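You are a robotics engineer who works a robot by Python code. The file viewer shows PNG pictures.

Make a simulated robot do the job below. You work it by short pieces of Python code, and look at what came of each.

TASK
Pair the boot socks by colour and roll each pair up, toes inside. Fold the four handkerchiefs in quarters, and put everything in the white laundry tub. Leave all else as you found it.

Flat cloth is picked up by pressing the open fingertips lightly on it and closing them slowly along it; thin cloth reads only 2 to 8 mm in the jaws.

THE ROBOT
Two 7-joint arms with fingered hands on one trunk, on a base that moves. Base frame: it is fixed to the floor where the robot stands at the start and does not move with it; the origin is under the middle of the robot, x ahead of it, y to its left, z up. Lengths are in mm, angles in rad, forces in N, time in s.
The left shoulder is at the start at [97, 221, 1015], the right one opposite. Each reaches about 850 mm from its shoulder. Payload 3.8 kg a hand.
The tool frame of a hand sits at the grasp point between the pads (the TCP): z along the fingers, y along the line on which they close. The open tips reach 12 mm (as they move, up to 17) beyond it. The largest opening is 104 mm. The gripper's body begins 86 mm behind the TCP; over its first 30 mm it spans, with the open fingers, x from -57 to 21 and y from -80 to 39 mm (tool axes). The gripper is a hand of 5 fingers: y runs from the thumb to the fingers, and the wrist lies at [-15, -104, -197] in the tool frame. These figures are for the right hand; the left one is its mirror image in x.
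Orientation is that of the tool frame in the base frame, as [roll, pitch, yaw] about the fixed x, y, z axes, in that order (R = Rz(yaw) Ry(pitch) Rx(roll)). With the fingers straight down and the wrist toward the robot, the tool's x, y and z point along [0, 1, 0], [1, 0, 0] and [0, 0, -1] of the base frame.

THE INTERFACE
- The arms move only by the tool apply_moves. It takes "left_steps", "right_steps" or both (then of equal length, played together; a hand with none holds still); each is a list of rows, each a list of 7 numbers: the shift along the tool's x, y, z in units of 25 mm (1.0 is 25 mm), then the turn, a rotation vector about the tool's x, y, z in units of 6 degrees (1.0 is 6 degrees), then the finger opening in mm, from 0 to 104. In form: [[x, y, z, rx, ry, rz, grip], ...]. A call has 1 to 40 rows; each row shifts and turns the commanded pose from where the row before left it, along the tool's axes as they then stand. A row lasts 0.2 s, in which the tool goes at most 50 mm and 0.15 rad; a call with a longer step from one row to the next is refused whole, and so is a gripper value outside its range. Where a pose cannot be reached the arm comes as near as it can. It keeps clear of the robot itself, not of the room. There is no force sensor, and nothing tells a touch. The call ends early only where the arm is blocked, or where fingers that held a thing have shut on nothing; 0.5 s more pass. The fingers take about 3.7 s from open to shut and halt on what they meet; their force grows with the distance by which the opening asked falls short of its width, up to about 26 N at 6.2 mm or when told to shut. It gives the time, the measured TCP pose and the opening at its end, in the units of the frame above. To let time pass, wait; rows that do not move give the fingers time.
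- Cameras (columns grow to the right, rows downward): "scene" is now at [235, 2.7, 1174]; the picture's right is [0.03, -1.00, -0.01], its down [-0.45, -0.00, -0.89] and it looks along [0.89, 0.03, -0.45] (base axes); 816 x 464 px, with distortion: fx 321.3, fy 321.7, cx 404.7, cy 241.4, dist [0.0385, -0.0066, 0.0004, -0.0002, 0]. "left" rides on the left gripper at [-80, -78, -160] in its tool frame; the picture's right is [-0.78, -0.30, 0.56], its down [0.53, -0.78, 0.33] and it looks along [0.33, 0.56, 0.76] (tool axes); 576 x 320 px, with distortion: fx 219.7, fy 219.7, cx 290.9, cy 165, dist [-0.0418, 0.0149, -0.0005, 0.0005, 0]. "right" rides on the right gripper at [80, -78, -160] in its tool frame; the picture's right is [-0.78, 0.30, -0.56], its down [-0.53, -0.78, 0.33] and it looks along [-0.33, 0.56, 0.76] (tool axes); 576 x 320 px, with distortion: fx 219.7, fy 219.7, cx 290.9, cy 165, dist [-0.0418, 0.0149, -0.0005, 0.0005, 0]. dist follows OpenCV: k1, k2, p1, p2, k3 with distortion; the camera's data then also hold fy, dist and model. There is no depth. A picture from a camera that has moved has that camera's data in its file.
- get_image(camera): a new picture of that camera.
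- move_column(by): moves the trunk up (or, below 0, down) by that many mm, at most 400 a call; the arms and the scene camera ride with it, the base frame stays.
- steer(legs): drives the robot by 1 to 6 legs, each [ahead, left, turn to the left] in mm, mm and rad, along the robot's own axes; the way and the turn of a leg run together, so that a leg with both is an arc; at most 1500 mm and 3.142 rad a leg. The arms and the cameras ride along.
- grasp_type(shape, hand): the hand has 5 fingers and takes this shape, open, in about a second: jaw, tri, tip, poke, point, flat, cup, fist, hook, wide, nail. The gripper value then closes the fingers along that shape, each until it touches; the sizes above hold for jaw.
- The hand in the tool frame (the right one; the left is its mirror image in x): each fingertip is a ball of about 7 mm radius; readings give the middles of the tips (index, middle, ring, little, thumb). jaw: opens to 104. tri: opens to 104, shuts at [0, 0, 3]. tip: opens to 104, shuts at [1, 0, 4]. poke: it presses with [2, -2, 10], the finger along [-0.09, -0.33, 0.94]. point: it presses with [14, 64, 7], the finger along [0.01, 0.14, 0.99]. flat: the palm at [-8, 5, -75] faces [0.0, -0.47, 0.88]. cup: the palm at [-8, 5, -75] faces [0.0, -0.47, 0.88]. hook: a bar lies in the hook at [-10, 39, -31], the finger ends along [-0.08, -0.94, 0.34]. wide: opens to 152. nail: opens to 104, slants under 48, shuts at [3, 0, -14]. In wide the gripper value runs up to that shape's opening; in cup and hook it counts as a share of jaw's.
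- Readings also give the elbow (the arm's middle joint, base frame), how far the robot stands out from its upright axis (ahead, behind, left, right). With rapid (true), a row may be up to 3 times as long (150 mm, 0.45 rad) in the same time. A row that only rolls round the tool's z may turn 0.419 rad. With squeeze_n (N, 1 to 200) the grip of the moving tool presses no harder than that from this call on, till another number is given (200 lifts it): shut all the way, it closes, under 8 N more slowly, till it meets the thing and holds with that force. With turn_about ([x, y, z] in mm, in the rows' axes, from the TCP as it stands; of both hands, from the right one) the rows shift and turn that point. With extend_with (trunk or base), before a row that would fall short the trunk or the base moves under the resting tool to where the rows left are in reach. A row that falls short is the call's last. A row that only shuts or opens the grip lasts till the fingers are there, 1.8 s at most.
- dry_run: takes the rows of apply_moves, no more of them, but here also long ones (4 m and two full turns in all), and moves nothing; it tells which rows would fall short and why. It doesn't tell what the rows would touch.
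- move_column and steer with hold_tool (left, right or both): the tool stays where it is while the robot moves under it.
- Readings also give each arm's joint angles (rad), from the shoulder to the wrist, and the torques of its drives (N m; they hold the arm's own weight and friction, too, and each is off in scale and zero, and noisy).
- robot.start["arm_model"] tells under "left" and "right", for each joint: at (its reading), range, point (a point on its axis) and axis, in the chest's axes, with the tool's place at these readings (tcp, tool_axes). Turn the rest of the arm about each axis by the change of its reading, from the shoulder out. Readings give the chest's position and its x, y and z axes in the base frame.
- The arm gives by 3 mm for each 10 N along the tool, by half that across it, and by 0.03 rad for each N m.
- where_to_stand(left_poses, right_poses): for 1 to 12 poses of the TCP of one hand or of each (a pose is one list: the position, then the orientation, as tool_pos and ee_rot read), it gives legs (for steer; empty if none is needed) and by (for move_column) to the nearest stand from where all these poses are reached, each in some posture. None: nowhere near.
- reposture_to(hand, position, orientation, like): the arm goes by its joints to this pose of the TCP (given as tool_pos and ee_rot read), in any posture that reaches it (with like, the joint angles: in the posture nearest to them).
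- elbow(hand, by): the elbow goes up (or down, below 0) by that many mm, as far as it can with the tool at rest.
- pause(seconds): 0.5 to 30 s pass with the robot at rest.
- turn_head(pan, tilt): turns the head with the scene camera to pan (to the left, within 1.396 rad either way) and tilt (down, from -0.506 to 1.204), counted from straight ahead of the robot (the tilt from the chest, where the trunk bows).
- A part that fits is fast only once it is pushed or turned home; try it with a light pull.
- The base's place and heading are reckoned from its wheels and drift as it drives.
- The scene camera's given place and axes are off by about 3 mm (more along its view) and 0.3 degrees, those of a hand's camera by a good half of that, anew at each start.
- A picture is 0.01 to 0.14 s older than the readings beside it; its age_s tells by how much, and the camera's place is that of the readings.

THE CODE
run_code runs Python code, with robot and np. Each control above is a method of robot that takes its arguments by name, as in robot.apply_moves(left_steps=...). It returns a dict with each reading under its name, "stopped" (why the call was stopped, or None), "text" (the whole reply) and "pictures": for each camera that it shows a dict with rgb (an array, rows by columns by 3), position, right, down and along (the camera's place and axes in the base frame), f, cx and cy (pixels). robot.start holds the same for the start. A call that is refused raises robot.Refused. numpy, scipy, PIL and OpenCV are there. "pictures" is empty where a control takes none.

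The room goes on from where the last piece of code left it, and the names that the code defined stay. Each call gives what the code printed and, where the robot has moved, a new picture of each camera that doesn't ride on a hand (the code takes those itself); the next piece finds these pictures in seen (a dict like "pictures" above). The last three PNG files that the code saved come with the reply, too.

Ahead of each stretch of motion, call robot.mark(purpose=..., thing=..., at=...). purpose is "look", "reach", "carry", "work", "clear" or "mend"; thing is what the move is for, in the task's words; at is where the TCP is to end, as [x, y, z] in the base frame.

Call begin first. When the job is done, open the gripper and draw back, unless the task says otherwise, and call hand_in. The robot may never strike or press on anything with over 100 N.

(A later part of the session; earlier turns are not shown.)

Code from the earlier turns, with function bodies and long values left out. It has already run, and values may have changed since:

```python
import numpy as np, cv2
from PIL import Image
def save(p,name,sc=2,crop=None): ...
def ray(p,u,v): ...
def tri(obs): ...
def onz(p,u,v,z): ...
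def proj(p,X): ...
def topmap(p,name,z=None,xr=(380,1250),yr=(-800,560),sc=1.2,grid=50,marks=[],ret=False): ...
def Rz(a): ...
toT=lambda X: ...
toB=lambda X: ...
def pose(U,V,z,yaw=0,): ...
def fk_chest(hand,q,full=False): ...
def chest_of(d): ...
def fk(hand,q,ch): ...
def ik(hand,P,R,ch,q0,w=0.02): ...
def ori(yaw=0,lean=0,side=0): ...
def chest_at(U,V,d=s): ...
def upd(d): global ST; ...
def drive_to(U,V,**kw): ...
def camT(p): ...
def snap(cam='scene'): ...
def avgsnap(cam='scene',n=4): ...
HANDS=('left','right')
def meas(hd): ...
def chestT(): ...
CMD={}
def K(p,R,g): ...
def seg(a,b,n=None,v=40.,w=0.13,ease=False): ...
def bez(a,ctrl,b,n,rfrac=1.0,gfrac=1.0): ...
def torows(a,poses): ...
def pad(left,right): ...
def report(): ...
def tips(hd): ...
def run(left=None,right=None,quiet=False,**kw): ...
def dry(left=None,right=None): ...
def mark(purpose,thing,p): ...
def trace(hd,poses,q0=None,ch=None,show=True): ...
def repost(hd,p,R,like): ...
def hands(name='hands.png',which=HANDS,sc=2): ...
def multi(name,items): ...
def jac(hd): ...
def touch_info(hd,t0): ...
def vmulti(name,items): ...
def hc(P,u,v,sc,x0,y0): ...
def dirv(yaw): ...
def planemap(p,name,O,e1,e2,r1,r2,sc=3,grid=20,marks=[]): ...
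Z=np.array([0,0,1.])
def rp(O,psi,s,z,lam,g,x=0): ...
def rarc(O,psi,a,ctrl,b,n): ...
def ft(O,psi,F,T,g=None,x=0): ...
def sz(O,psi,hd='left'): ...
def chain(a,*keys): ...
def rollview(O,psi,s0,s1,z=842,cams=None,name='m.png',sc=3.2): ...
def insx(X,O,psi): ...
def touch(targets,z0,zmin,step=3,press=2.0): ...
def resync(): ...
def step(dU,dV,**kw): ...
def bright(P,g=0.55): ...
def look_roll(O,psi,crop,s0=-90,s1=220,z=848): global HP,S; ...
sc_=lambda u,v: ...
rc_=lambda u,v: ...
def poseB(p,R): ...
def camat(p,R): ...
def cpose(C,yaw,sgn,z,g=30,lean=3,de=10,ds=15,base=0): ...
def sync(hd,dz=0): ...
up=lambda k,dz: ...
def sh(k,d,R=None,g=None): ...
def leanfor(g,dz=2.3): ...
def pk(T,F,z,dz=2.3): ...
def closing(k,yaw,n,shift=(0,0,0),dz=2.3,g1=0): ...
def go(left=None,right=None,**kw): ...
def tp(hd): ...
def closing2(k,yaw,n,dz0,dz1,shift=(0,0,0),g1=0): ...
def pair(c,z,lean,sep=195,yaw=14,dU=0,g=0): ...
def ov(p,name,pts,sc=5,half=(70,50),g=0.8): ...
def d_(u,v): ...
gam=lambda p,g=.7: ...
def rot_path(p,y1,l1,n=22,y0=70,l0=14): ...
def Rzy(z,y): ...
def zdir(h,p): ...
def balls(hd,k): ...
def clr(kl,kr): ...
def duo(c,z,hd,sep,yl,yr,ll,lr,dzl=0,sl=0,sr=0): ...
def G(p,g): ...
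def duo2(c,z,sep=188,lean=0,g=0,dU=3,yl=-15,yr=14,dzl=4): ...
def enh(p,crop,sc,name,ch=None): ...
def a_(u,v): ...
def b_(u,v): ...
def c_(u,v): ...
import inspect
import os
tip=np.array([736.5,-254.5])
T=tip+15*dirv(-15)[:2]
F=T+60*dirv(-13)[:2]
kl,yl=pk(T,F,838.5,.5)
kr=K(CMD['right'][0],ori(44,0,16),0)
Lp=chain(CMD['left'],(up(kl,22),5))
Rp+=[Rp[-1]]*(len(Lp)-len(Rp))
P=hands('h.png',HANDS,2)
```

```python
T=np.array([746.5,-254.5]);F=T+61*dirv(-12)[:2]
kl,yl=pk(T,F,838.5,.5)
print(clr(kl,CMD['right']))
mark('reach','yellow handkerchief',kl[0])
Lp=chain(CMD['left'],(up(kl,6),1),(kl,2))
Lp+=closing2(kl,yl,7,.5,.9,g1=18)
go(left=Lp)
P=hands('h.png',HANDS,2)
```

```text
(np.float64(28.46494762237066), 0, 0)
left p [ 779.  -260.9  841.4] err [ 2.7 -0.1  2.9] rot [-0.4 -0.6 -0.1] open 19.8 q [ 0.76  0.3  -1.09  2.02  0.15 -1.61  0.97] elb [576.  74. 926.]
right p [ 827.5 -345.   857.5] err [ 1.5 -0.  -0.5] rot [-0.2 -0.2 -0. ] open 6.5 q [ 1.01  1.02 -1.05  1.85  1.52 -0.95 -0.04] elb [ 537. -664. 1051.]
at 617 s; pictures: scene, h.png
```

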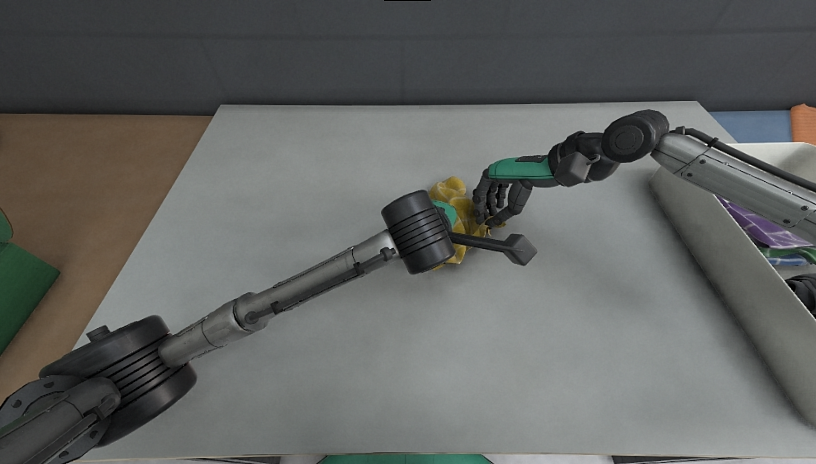

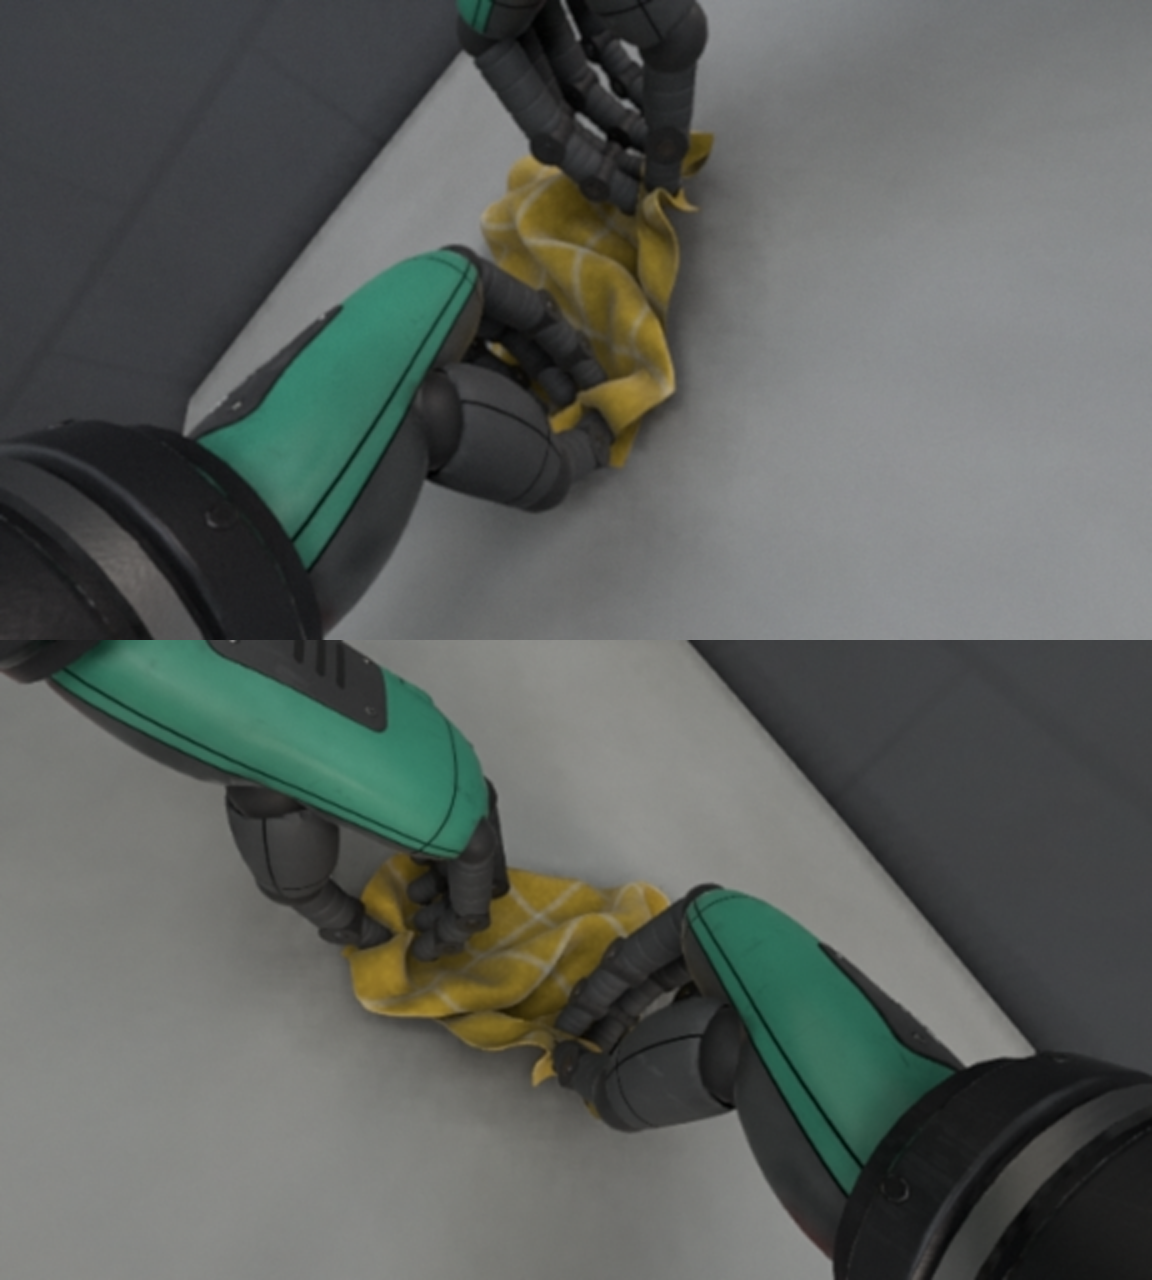

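```python
r=closing2(CMD['left'],yl,5,.9,1.2,g1=0);r+=[r[-1]]*3
go(left=r)
A,B=duo((835,-275),905,100,140,-25,36,3,3,4,0,8)
print(clr(A,B))
Lp=chain(CMD['left'],(sh(CMD['left'],(3,4,16)),2),(A,4));Rp=chain(CMD['right'],(sh(CMD['right'],(0,0,10)),2),(B,4))
print([round(clr(a,b)[0]) for a,b in zip(Lp,Rp)])
mark('work','yellow handkerchief',A[0])
go(left=Lp,right=Rp)
P=hands('h.png',HANDS,2)
```

```text
left p [ 779.  -260.6  841.6] err [2.7 0.2 3.1] rot [-0.4 -0.6 -0.1] open 7.9 q [ 0.75  0.31 -1.1   2.03  0.12 -1.59  0.98] elb [573.  76. 925.]
right p [ 827.5 -345.1  857.5] err [ 1.5 -0.1 -0.5] rot [-0.2 -0.2 -0. ] open 6.5 q [ 1.01  1.02 -1.05  1.85  1.52 -0.95 -0.04] elb [ 537. -664. 1051.]
(np.float64(48.67935175016055), 0, 0)
[36, 35, 34, 37, 41, 49]
left p [ 824.7 -205.8  907.5] err [ 1.8  0.2 -1.5] rot [-0.2 -0.1 -0.4] open 3.2 q [ 0.86  0.46 -0.87  2.07  0.5  -1.51  0.64] elb [591. 123. 959.]
right p [ 847.7 -343.3  904.3] err [ 0.6  0.7 -0.7] rot [ 0.1 -0.4 -0.1] open 6.5 q [ 1.08  1.04 -1.03  1.99  1.26 -0.96  0.26] elb [ 538. -668. 1065.]
at 622 s; pictures: scene, h.png
```

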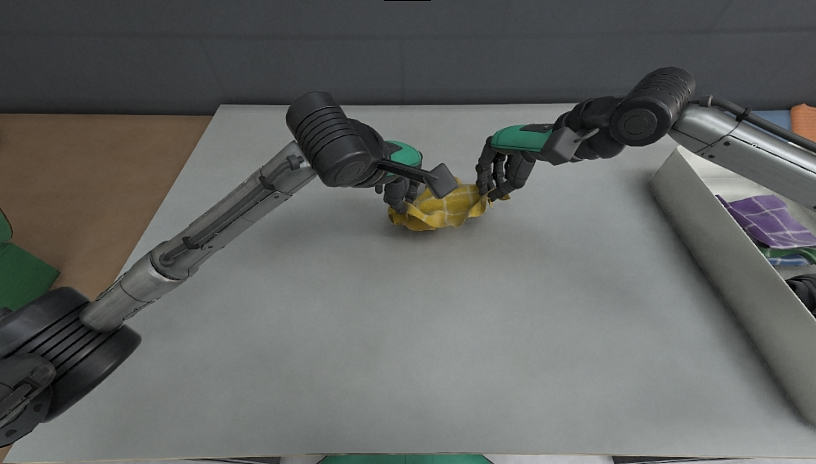

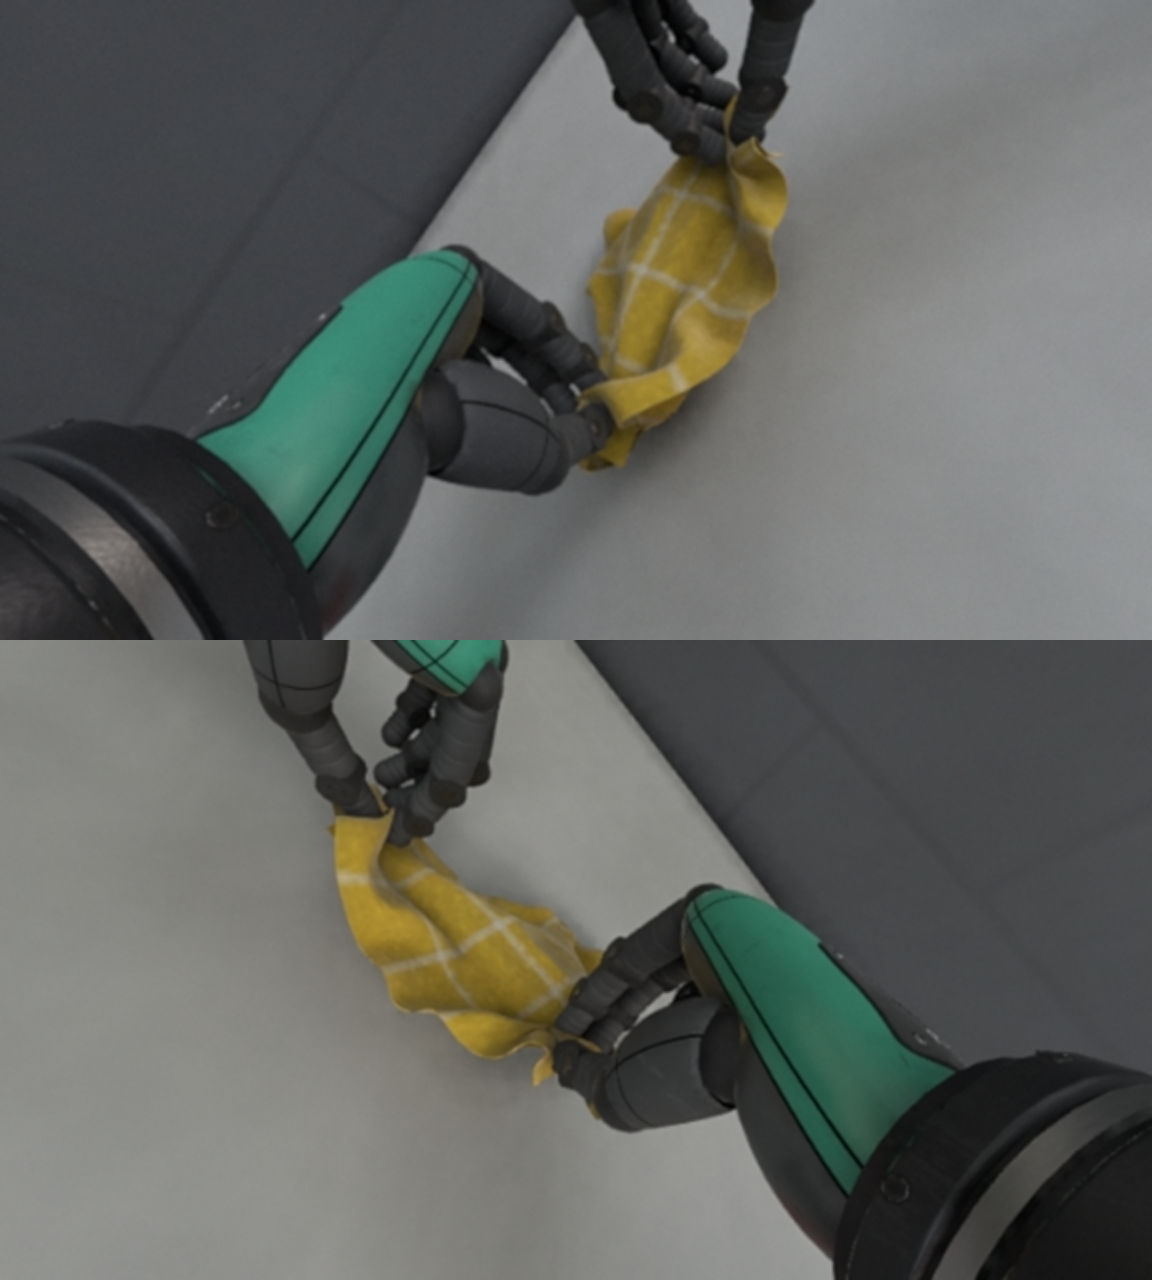

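```python
A,B=duo((905,-222),1100,90,168,-40,34,10,10,4)
A1,B1=duo((870,-250),1000,95,155,-33,35,6,6,4,0,4)
Lp=chain(CMD['left'],(A1,4),(A,5));Rp=chain(CMD['right'],(B1,4),(B,5))
print([round(clr(a,b)[0]) for a,b in zip(Lp,Rp)])
mark('work','yellow handkerchief',A[0])
go(left=Lp,right=Rp)
P=hands('h.png',HANDS,2)
S=avgsnap('scene',3);save(S,'s.png',3,(260,20,560,280))
```

```text
[55, 61, 68, 75, 80, 86, 92, 97, 103]
left p [ 906.4 -138.1 1103.7] err [ 1.4 -0.1 -0.3] rot [-0.2 -0.1 -0.2] open 2.9 q [ 1.23  0.48 -0.56  1.78  1.03 -1.55  0.15] elb [ 646.  135. 1054.]
right p [ 905.5 -303.7 1099.8] err [ 0.5  2.3 -0.2] rot [ 0.2 -0.3 -0.1] open 6.5 q [ 1.48  0.78 -0.93  1.84  1.23 -1.29  0.36] elb [ 615. -618. 1119.]
at 625 s; pictures: scene, h.png, s.png
```

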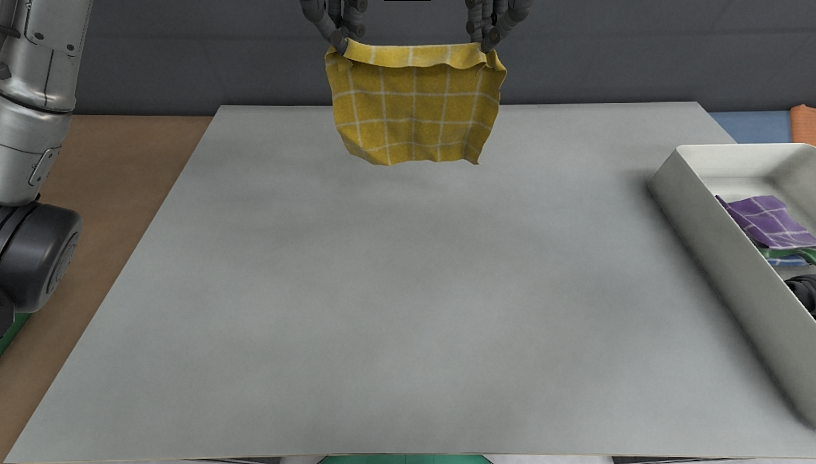

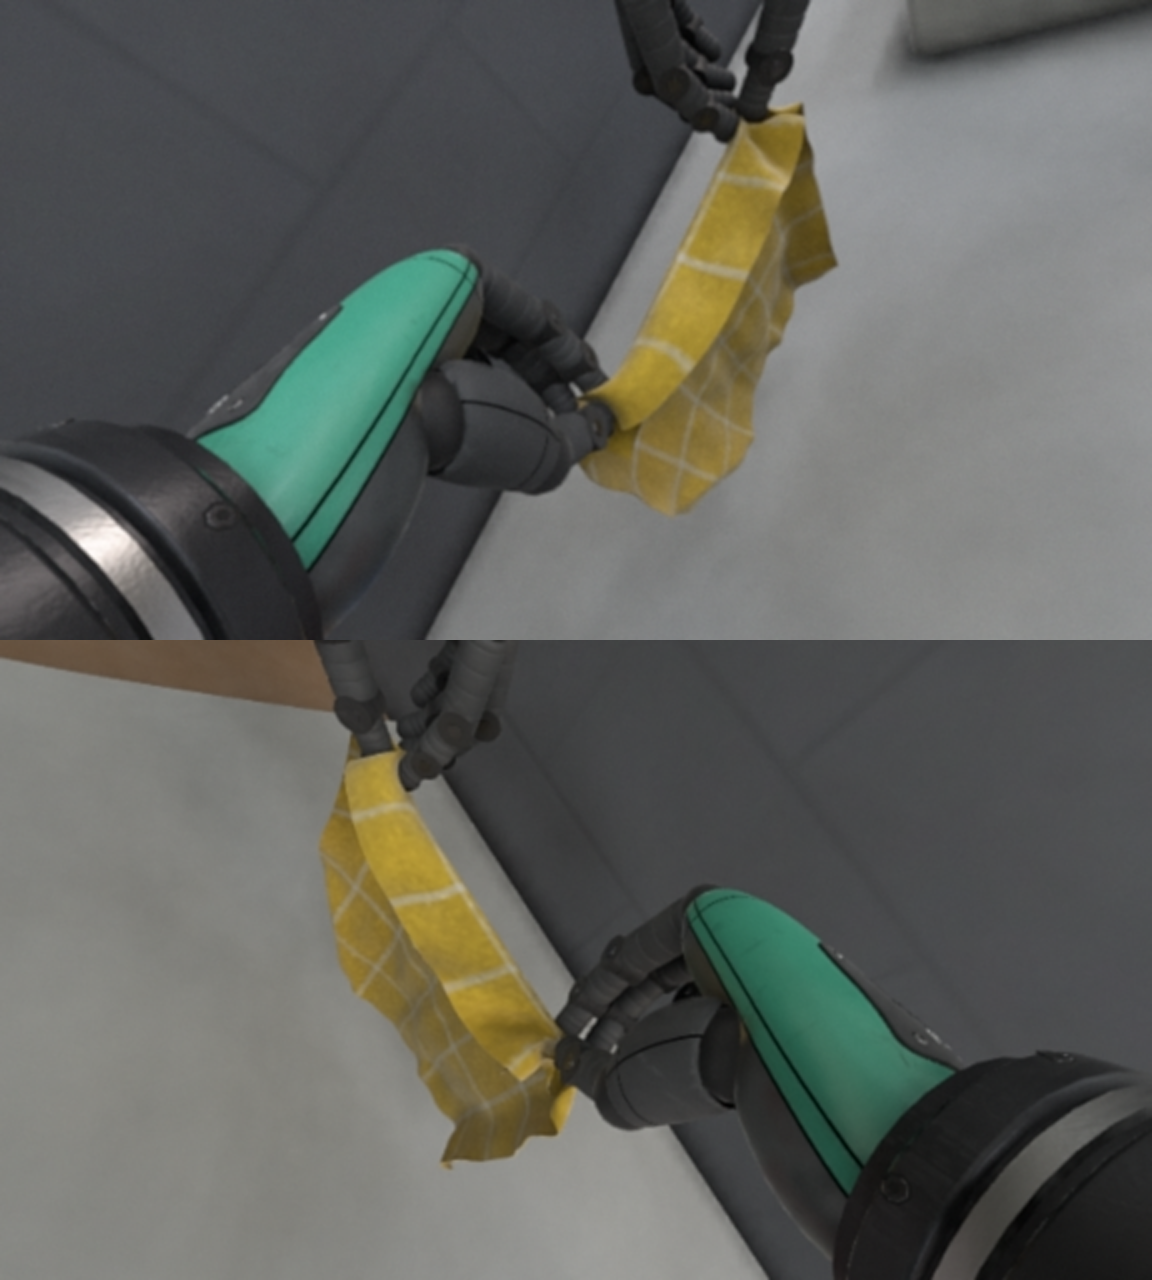

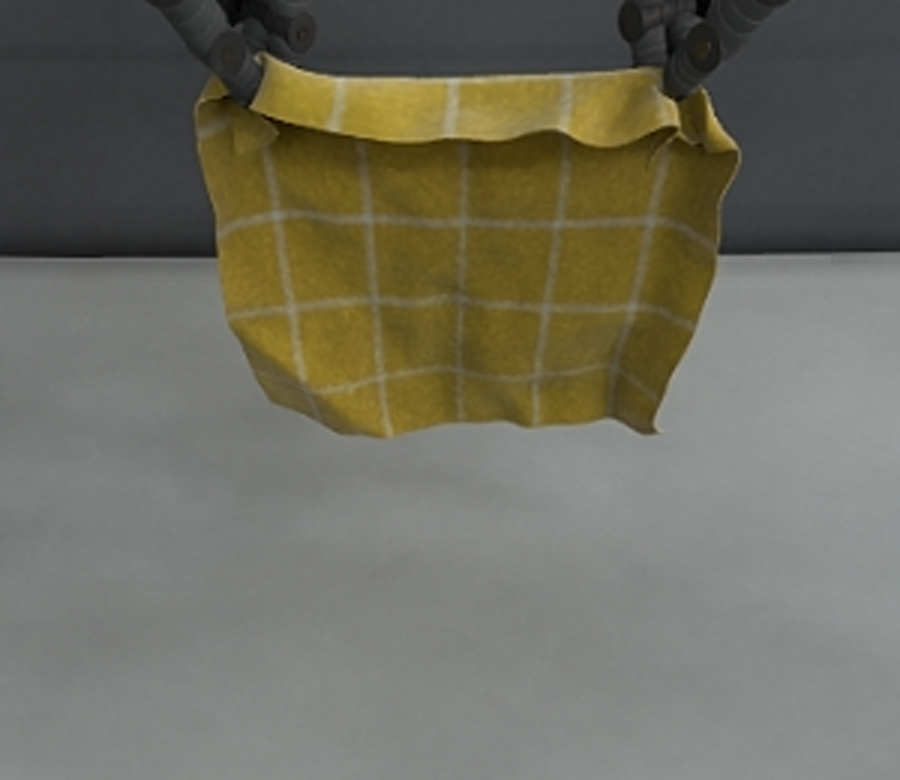

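```python
def S3(u,v):return (S,260+u/3,20+v/3)
for nm,obs in [('BR',[S3(660,432),(P['left'],836/2,264/2),(P['right'],444/2,(1163-640)/2)]),
               ('BL',[S3(268,400),(P['left'],645/2,500/2)]),
               ('Bmid',[S3(462,420),(P['left'],752/2,400/2),(P['right'],420/2,(1075-640)/2)]),
               ('B2',[S3(388,436),(P['left'],752/2,437/2)])]:
    X,e=tri(obs);print(nm,X.round(),e)
enh(P['right'],(140,40,320,280),5,'e1.png')
enh(P['left'],(270,40,440,270),5,'e2.png')
```

```text
BR [ 906. -332.  926.] [3.8, 3.1, 4.6]
BL [1014.  -98.  859.] [1.0, 1.0]
Bmid [ 957. -236.  873.] [15.5, 15.2, 23.9]
B2 [ 923. -184.  906.] [1.0, 1.0]
at 625 s; pictures: e1.png, e2.png
```

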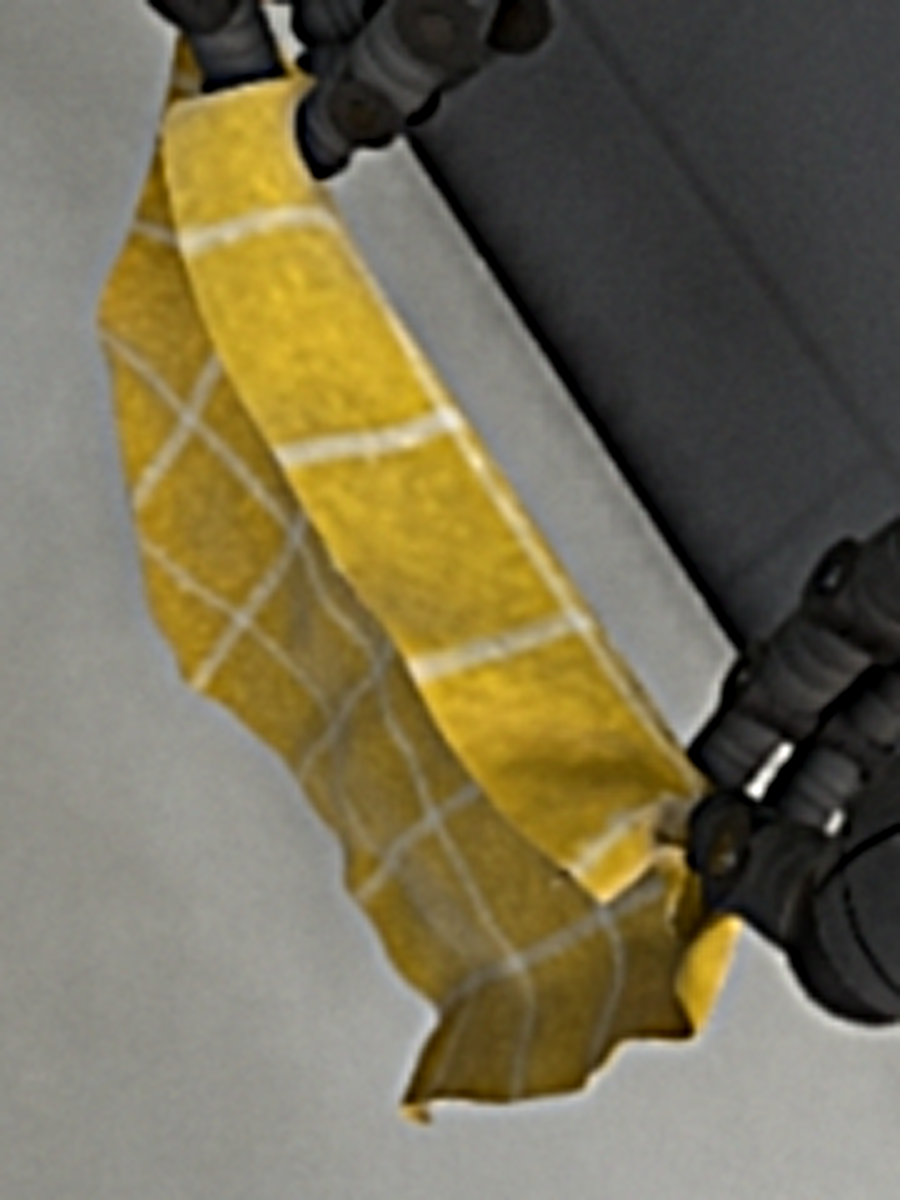

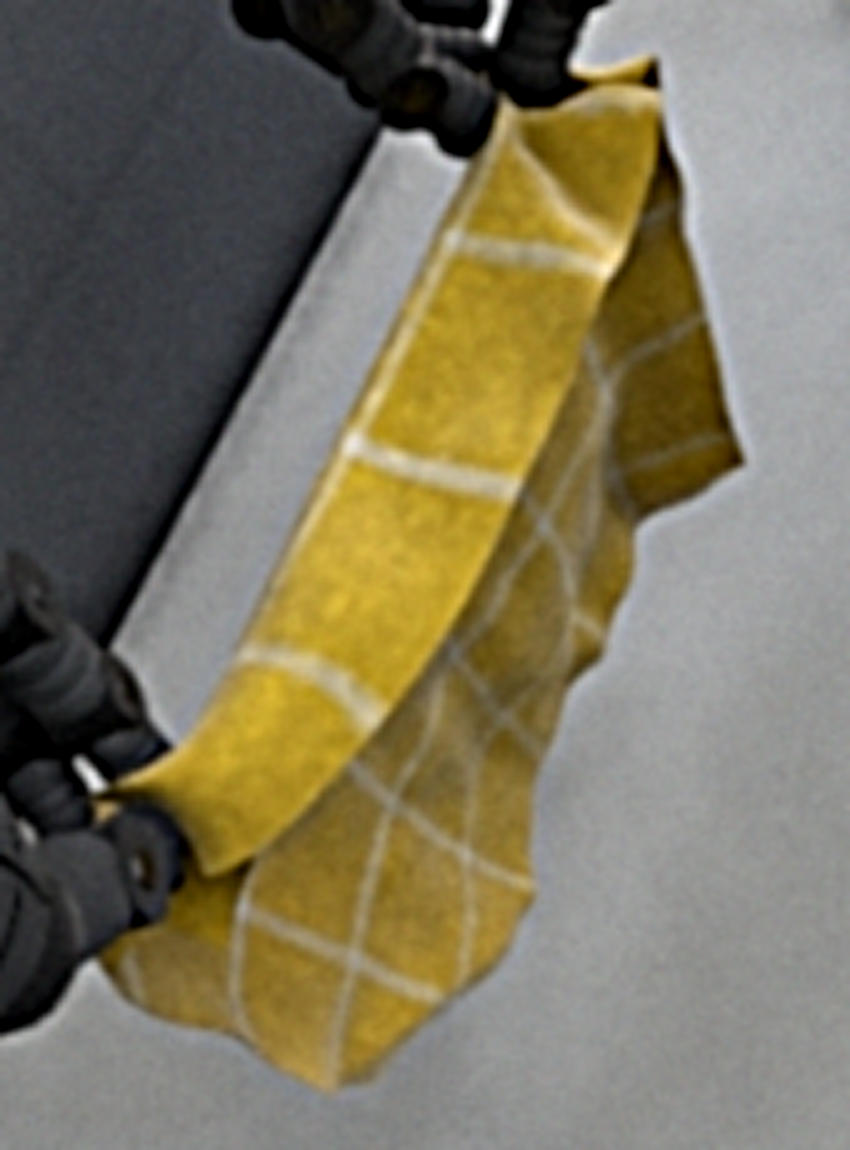

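```python
print(tri([S3(610,418),(P['left'],397,144),(P['right'],228,242)]))
A,B=duo((1003,-218),1055,90,171,-40,48,12,12,4)
Lp=chain(CMD['left'],(A,5));Rp=chain(CMD['right'],(B,5))
mark('work','yellow handkerchief',A[0])
go(left=Lp,right=Rp)
P=hands('h.png',HANDS,2)
S=avgsnap('scene',3);save(S,'s.png',3,(260,20,560,280))
```

```text
(array([ 935.87032469, -313.01644915,  911.15942666]), [3.2, 4.2, 2.5])
left p [1004.9 -133.7 1058.7] err [ 1.9 -1.2 -0.3] rot [-0.3 -0.1 -0.4] open 2.9 q [ 1.27  0.38 -0.6   1.38  1.   -1.33 -0.1 ] elb [ 659.  105. 1056.]
right p [1002.5 -300.8 1055.2] err [-0.5  2.7  0.2] rot [ 0.1 -0.1 -0. ] open 6.5 q [ 1.47  0.57 -0.95  1.31  1.42 -1.14 -0.24] elb [ 648. -566. 1107.]
at 627 s; pictures: scene, h.png, s.png
```

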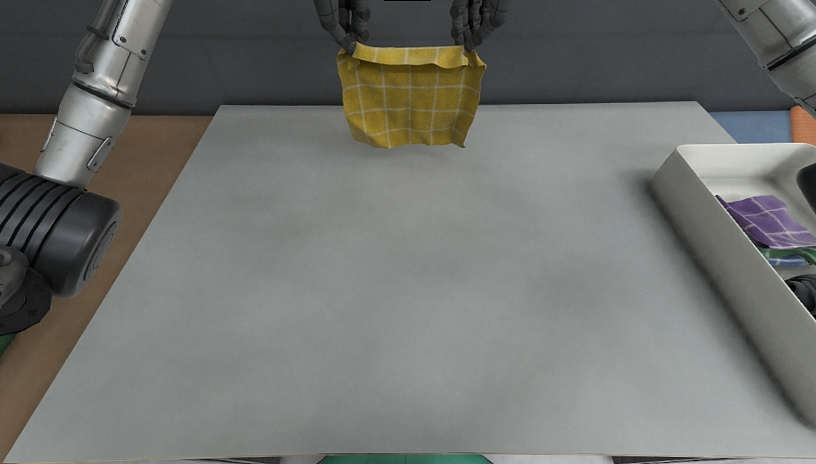

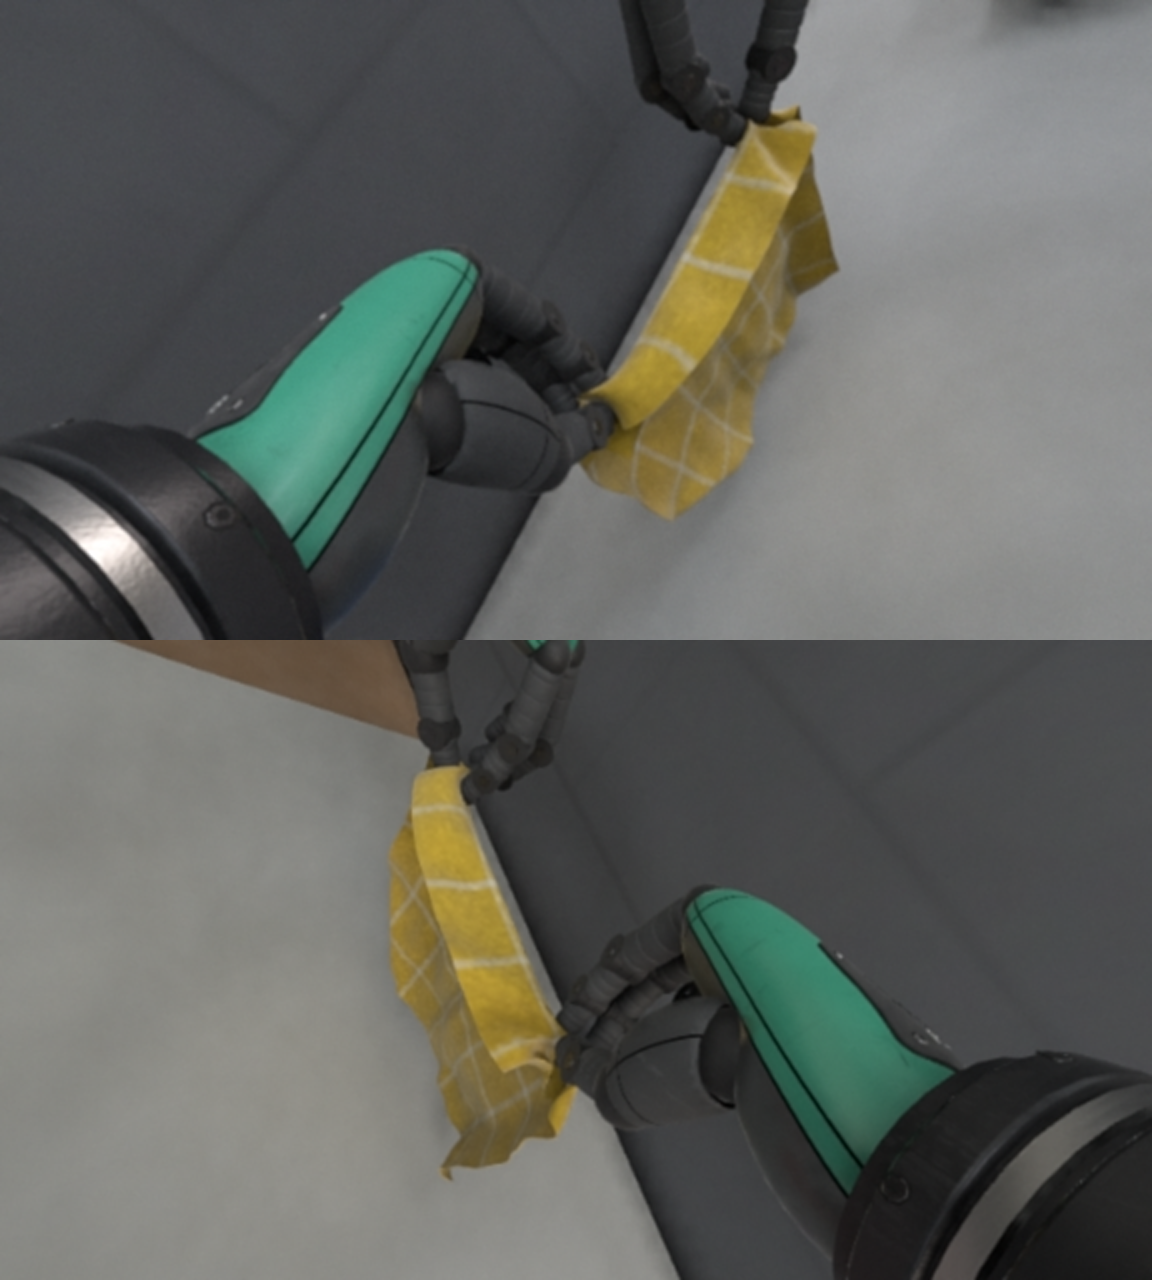

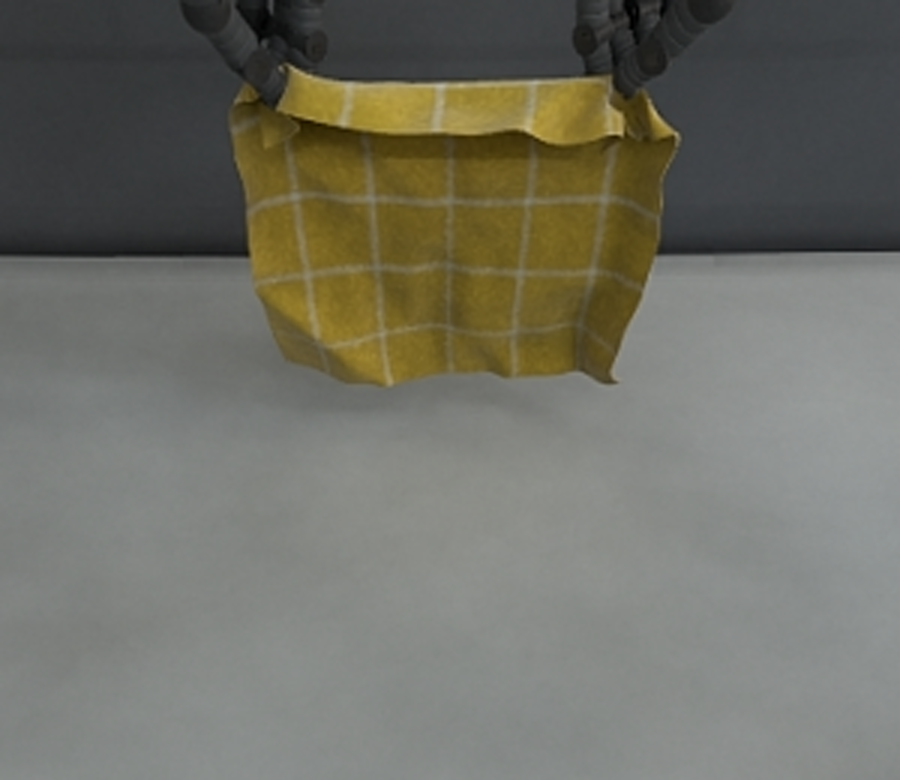

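```python
ks=[(duo((1000,-217),1018,90,171,-40,45,12,12,4),3),(duo((950,-210),972,90,171,-40,42,8,8,4),4),(duo((870,-208),920,90,171,-40,39,3,3,4),5)]
Lp=chain(CMD['left'],*[(k[0],n) for k,n in ks]);Rp=chain(CMD['right'],*[(k[1],n) for k,n in ks])
mark('work','yellow handkerchief',Lp[-1][0])
go(left=Lp,right=Rp)
P=hands('h.png',HANDS,2)
S=avgsnap('scene',3);save(S,'s.png',3,(260,20,560,280))
```

```text
left p [ 872.  -123.1  923.7] err [ 2.  -0.6 -0.3] rot [-0.2 -0.6 -0.4] open 2.9 q [ 0.83  0.62 -0.63  1.94  0.89 -1.35  0.12] elb [575. 169. 978.]
right p [ 870.4 -291.6  920.5] err [0.4 1.9 0.5] rot [ 0.1 -0.5 -0.1] open 6.5 q [ 1.18  0.84 -1.09  1.94  1.05 -1.09  0.33] elb [ 585. -628. 1057.]
at 630 s; pictures: scene, h.png, s.png
```

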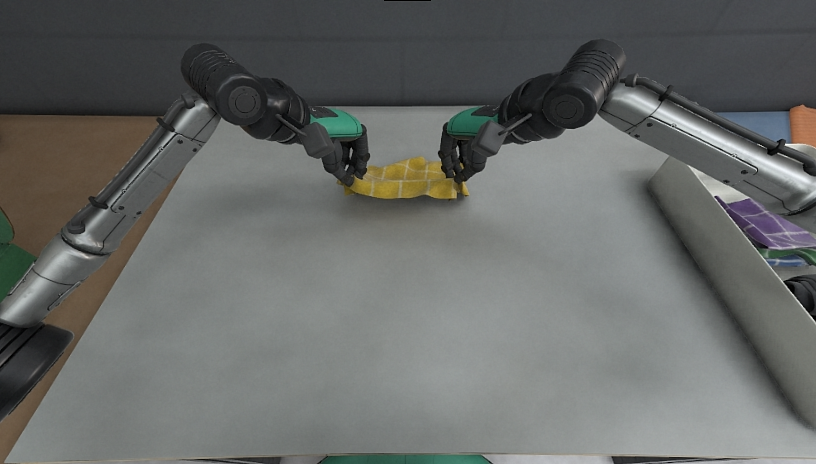

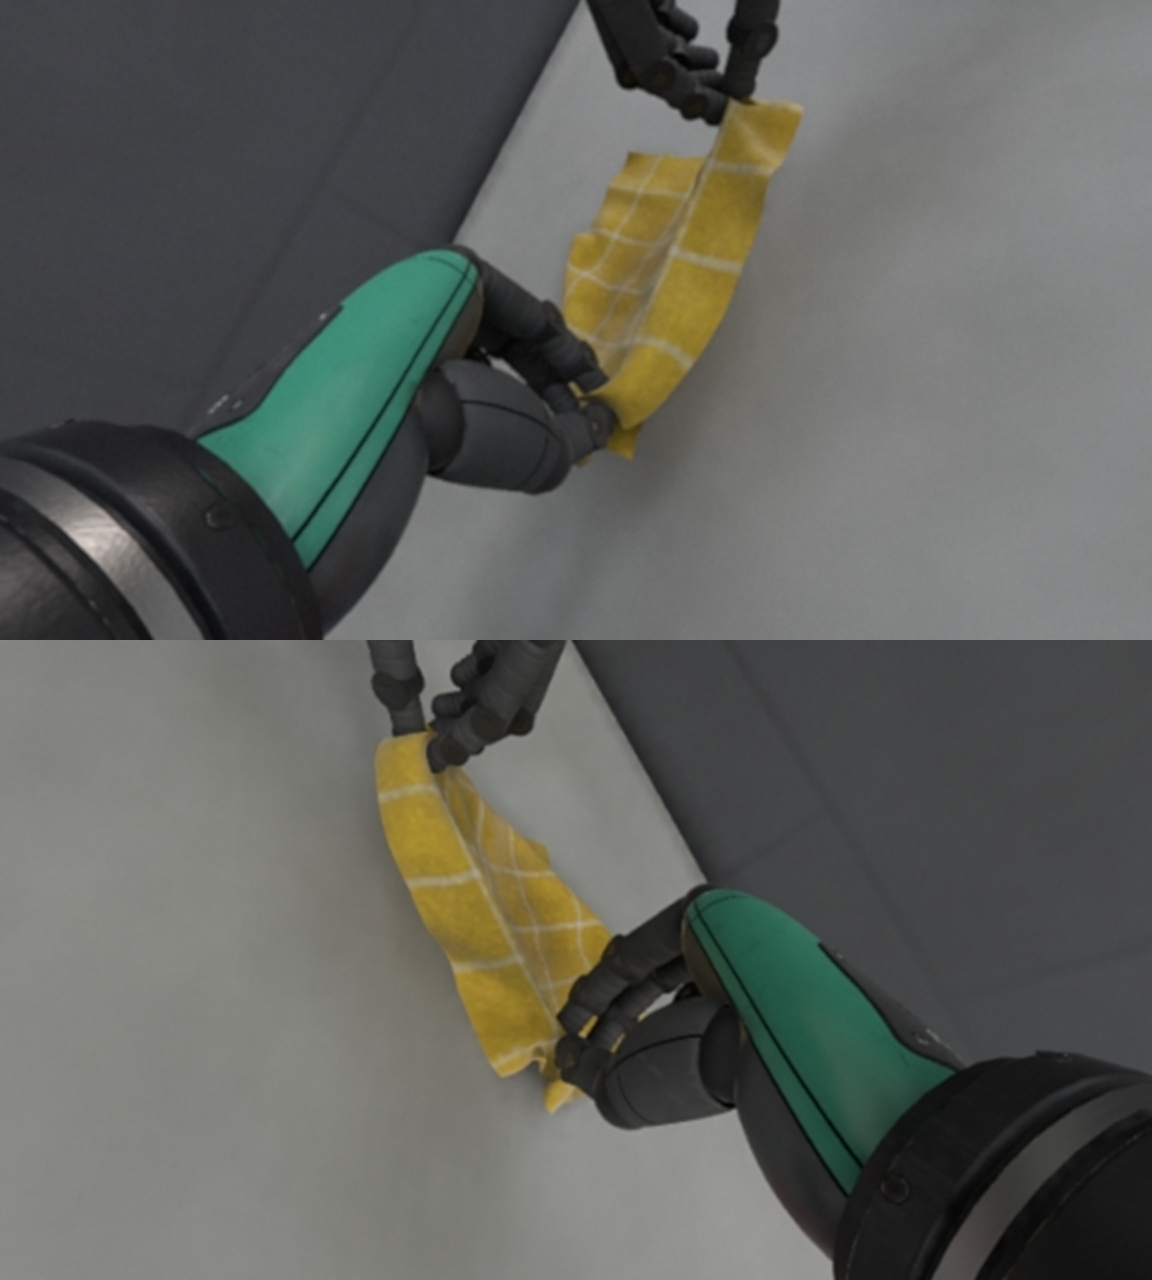

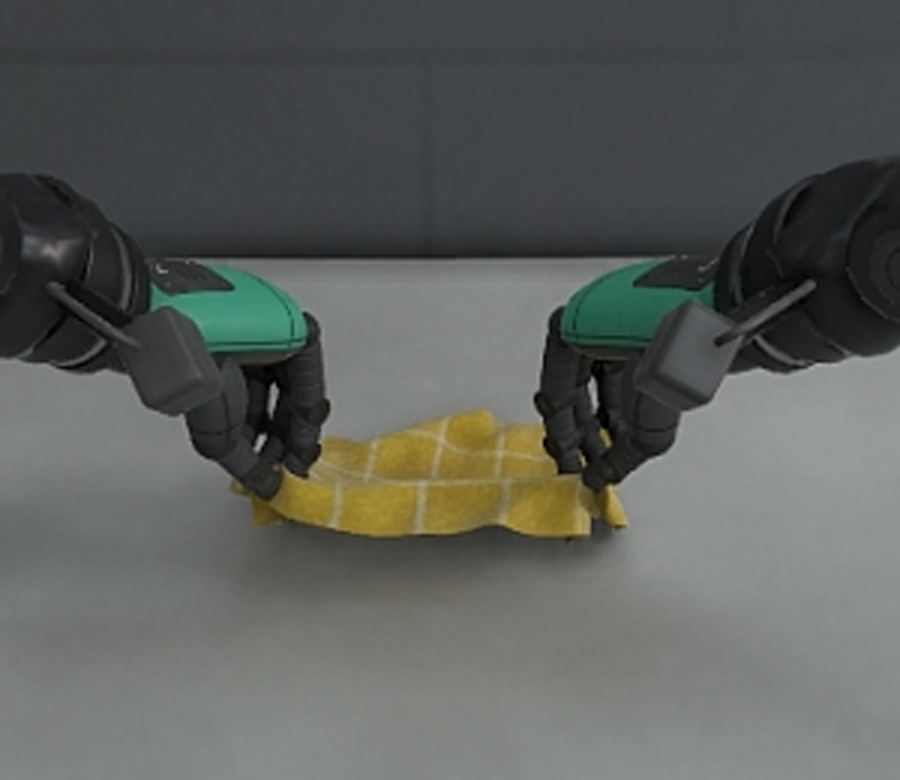

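```python
ks=[(duo((800,-212),890,90,171,-40,38,-3,-3,4),4),(duo((762,-215),880,90,171,-40,38,-8,-8,4),3)]
Lp=chain(CMD['left'],*[(k[0],n) for k,n in ks]);Rp=chain(CMD['right'],*[(k[1],n) for k,n in ks])
mark('work','yellow handkerchief',Lp[-1][0])
go(left=Lp,right=Rp)
P=hands('h.png',HANDS,2)
S=avgsnap('scene',3);save(S,'s.png',3,(260,100,560,360))
```

```text
left p [ 765.1 -129.8  882.2] err [ 3.1 -0.3 -1.8] rot [-0.3 -0.4 -0.1] open 2.9 q [ 0.72  0.7  -0.73  2.2   0.83 -1.52  0.33] elb [547. 186. 968.]
right p [ 763.1 -299.1  879.3] err [ 1.1  1.4 -0.7] rot [ 0.1 -0.7  0.1] open 6.5 q [ 1.12  0.95 -1.17  2.22  0.99 -1.25  0.54] elb [ 560. -649. 1056.]
at 632 s; pictures: scene, h.png, s.png
```

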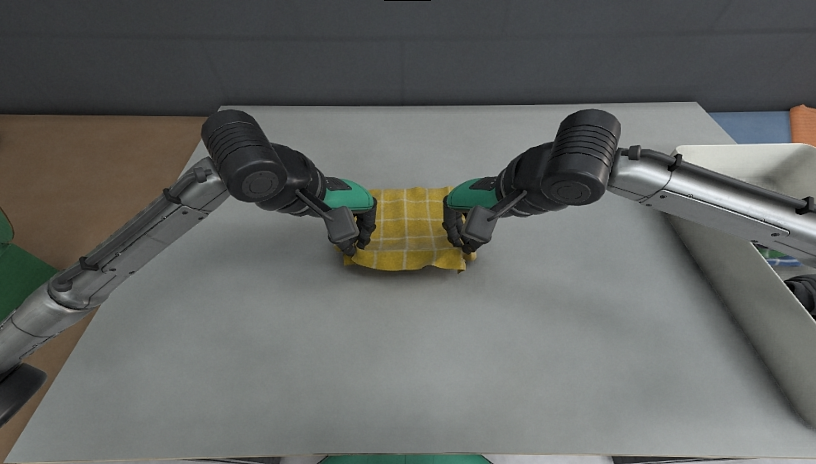

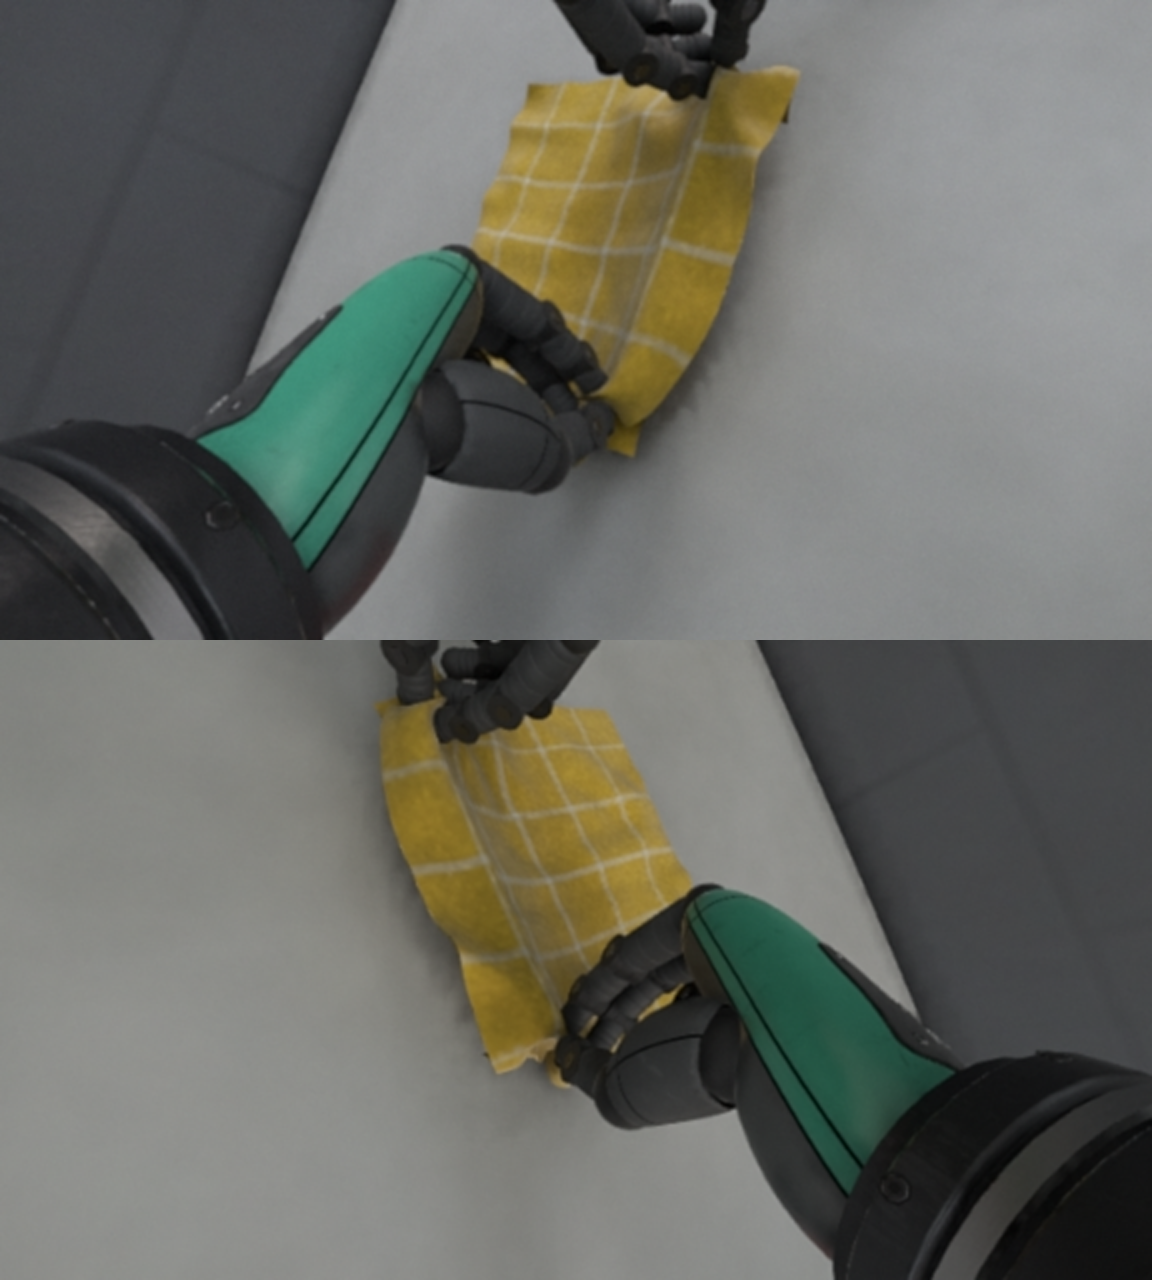

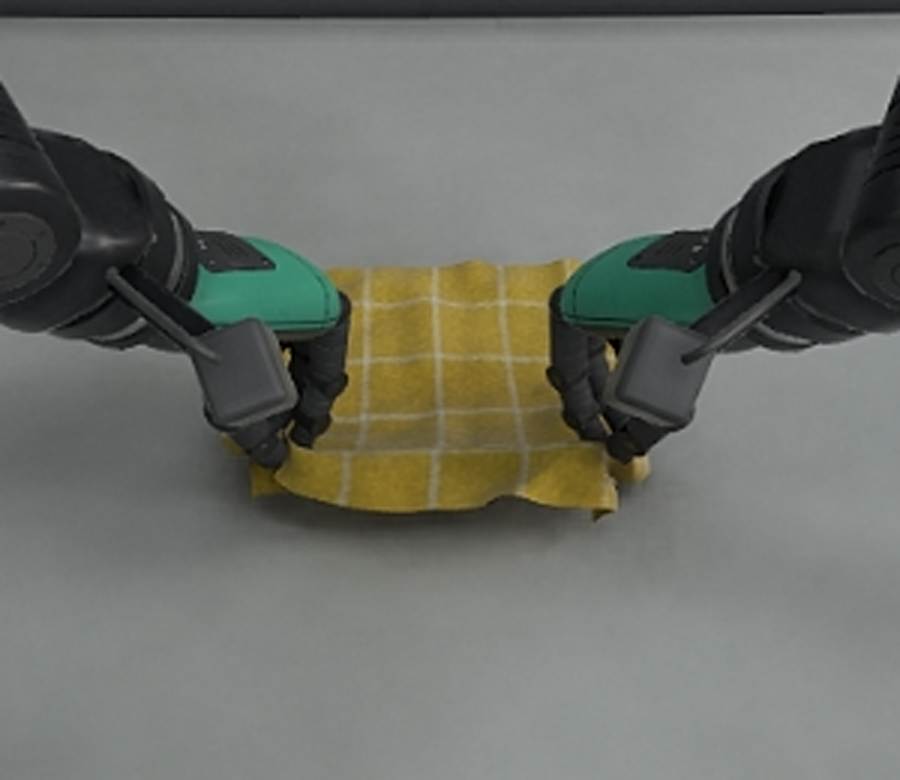

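```python
A,B=duo((761,-215),836,90,171,-40,38,1,1,4.5)
Lp=chain(CMD['left'],(A,5));Rp=chain(CMD['right'],(B,5))
Lo=closing2(A,-40,8,.5,.5,shift=-27*dirv(-40)-Z,g1=50);Ro=closing2(B,38,8,.5,.5,shift=-27*dirv(38)-Z,g1=50)
Lp+=Lo+[Lo[-1]];Rp+=Ro+[Ro[-1]]
mark('work','yellow handkerchief',A[0])
go(left=Lp,right=Rp)
A2,B2=G(duo((805,-215),915,90,250,-18,18,0,0,4),54)
mark('reach','yellow handkerchief',A2[0])
go(left=chain(CMD['left'],(up(CMD['left'],22),2),(A2,4)),right=chain(CMD['right'],(up(CMD['right'],22),2),(B2,4)))
P=hands('h.png',HANDS,2)
S=avgsnap('scene',3);save(S,'s.png',3,(260,100,560,360))
```

```text
left p [ 743.  -111.9  842.1] err [2.7 0.3 2.6] rot [ 0.1 -0.3 -0.2] open 44.3 q [ 0.46  0.89 -0.68  2.33  0.72 -1.2   0.33] elb [484. 229. 972.]
right p [ 740.9 -314.5  838.6] err [1.2 2.6 3.6] rot [-0.  -0.2 -0.2] open 55.4 q [ 0.94  1.12 -1.2   2.34  0.76 -0.98  0.6 ] elb [ 508. -679. 1055.]
left p [807.5 -89.  917.2] err [ 2.5  1.  -1.8] rot [-0.  -0.  -0.1] open 53.3 q [ 0.7   0.74 -0.62  2.25  0.66 -1.54  0.62] elb [539. 198. 973.]
right p [ 805.5 -339.2  914.1] err [ 0.5  0.8 -0.9] rot [ 0.1 -0.1  0. ] open 54.0 q [ 1.09  1.03 -1.05  2.25  0.85 -1.28  0.83] elb [ 541. -665. 1064.]
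at 637 s; pictures: scene, h.png, s.png
```

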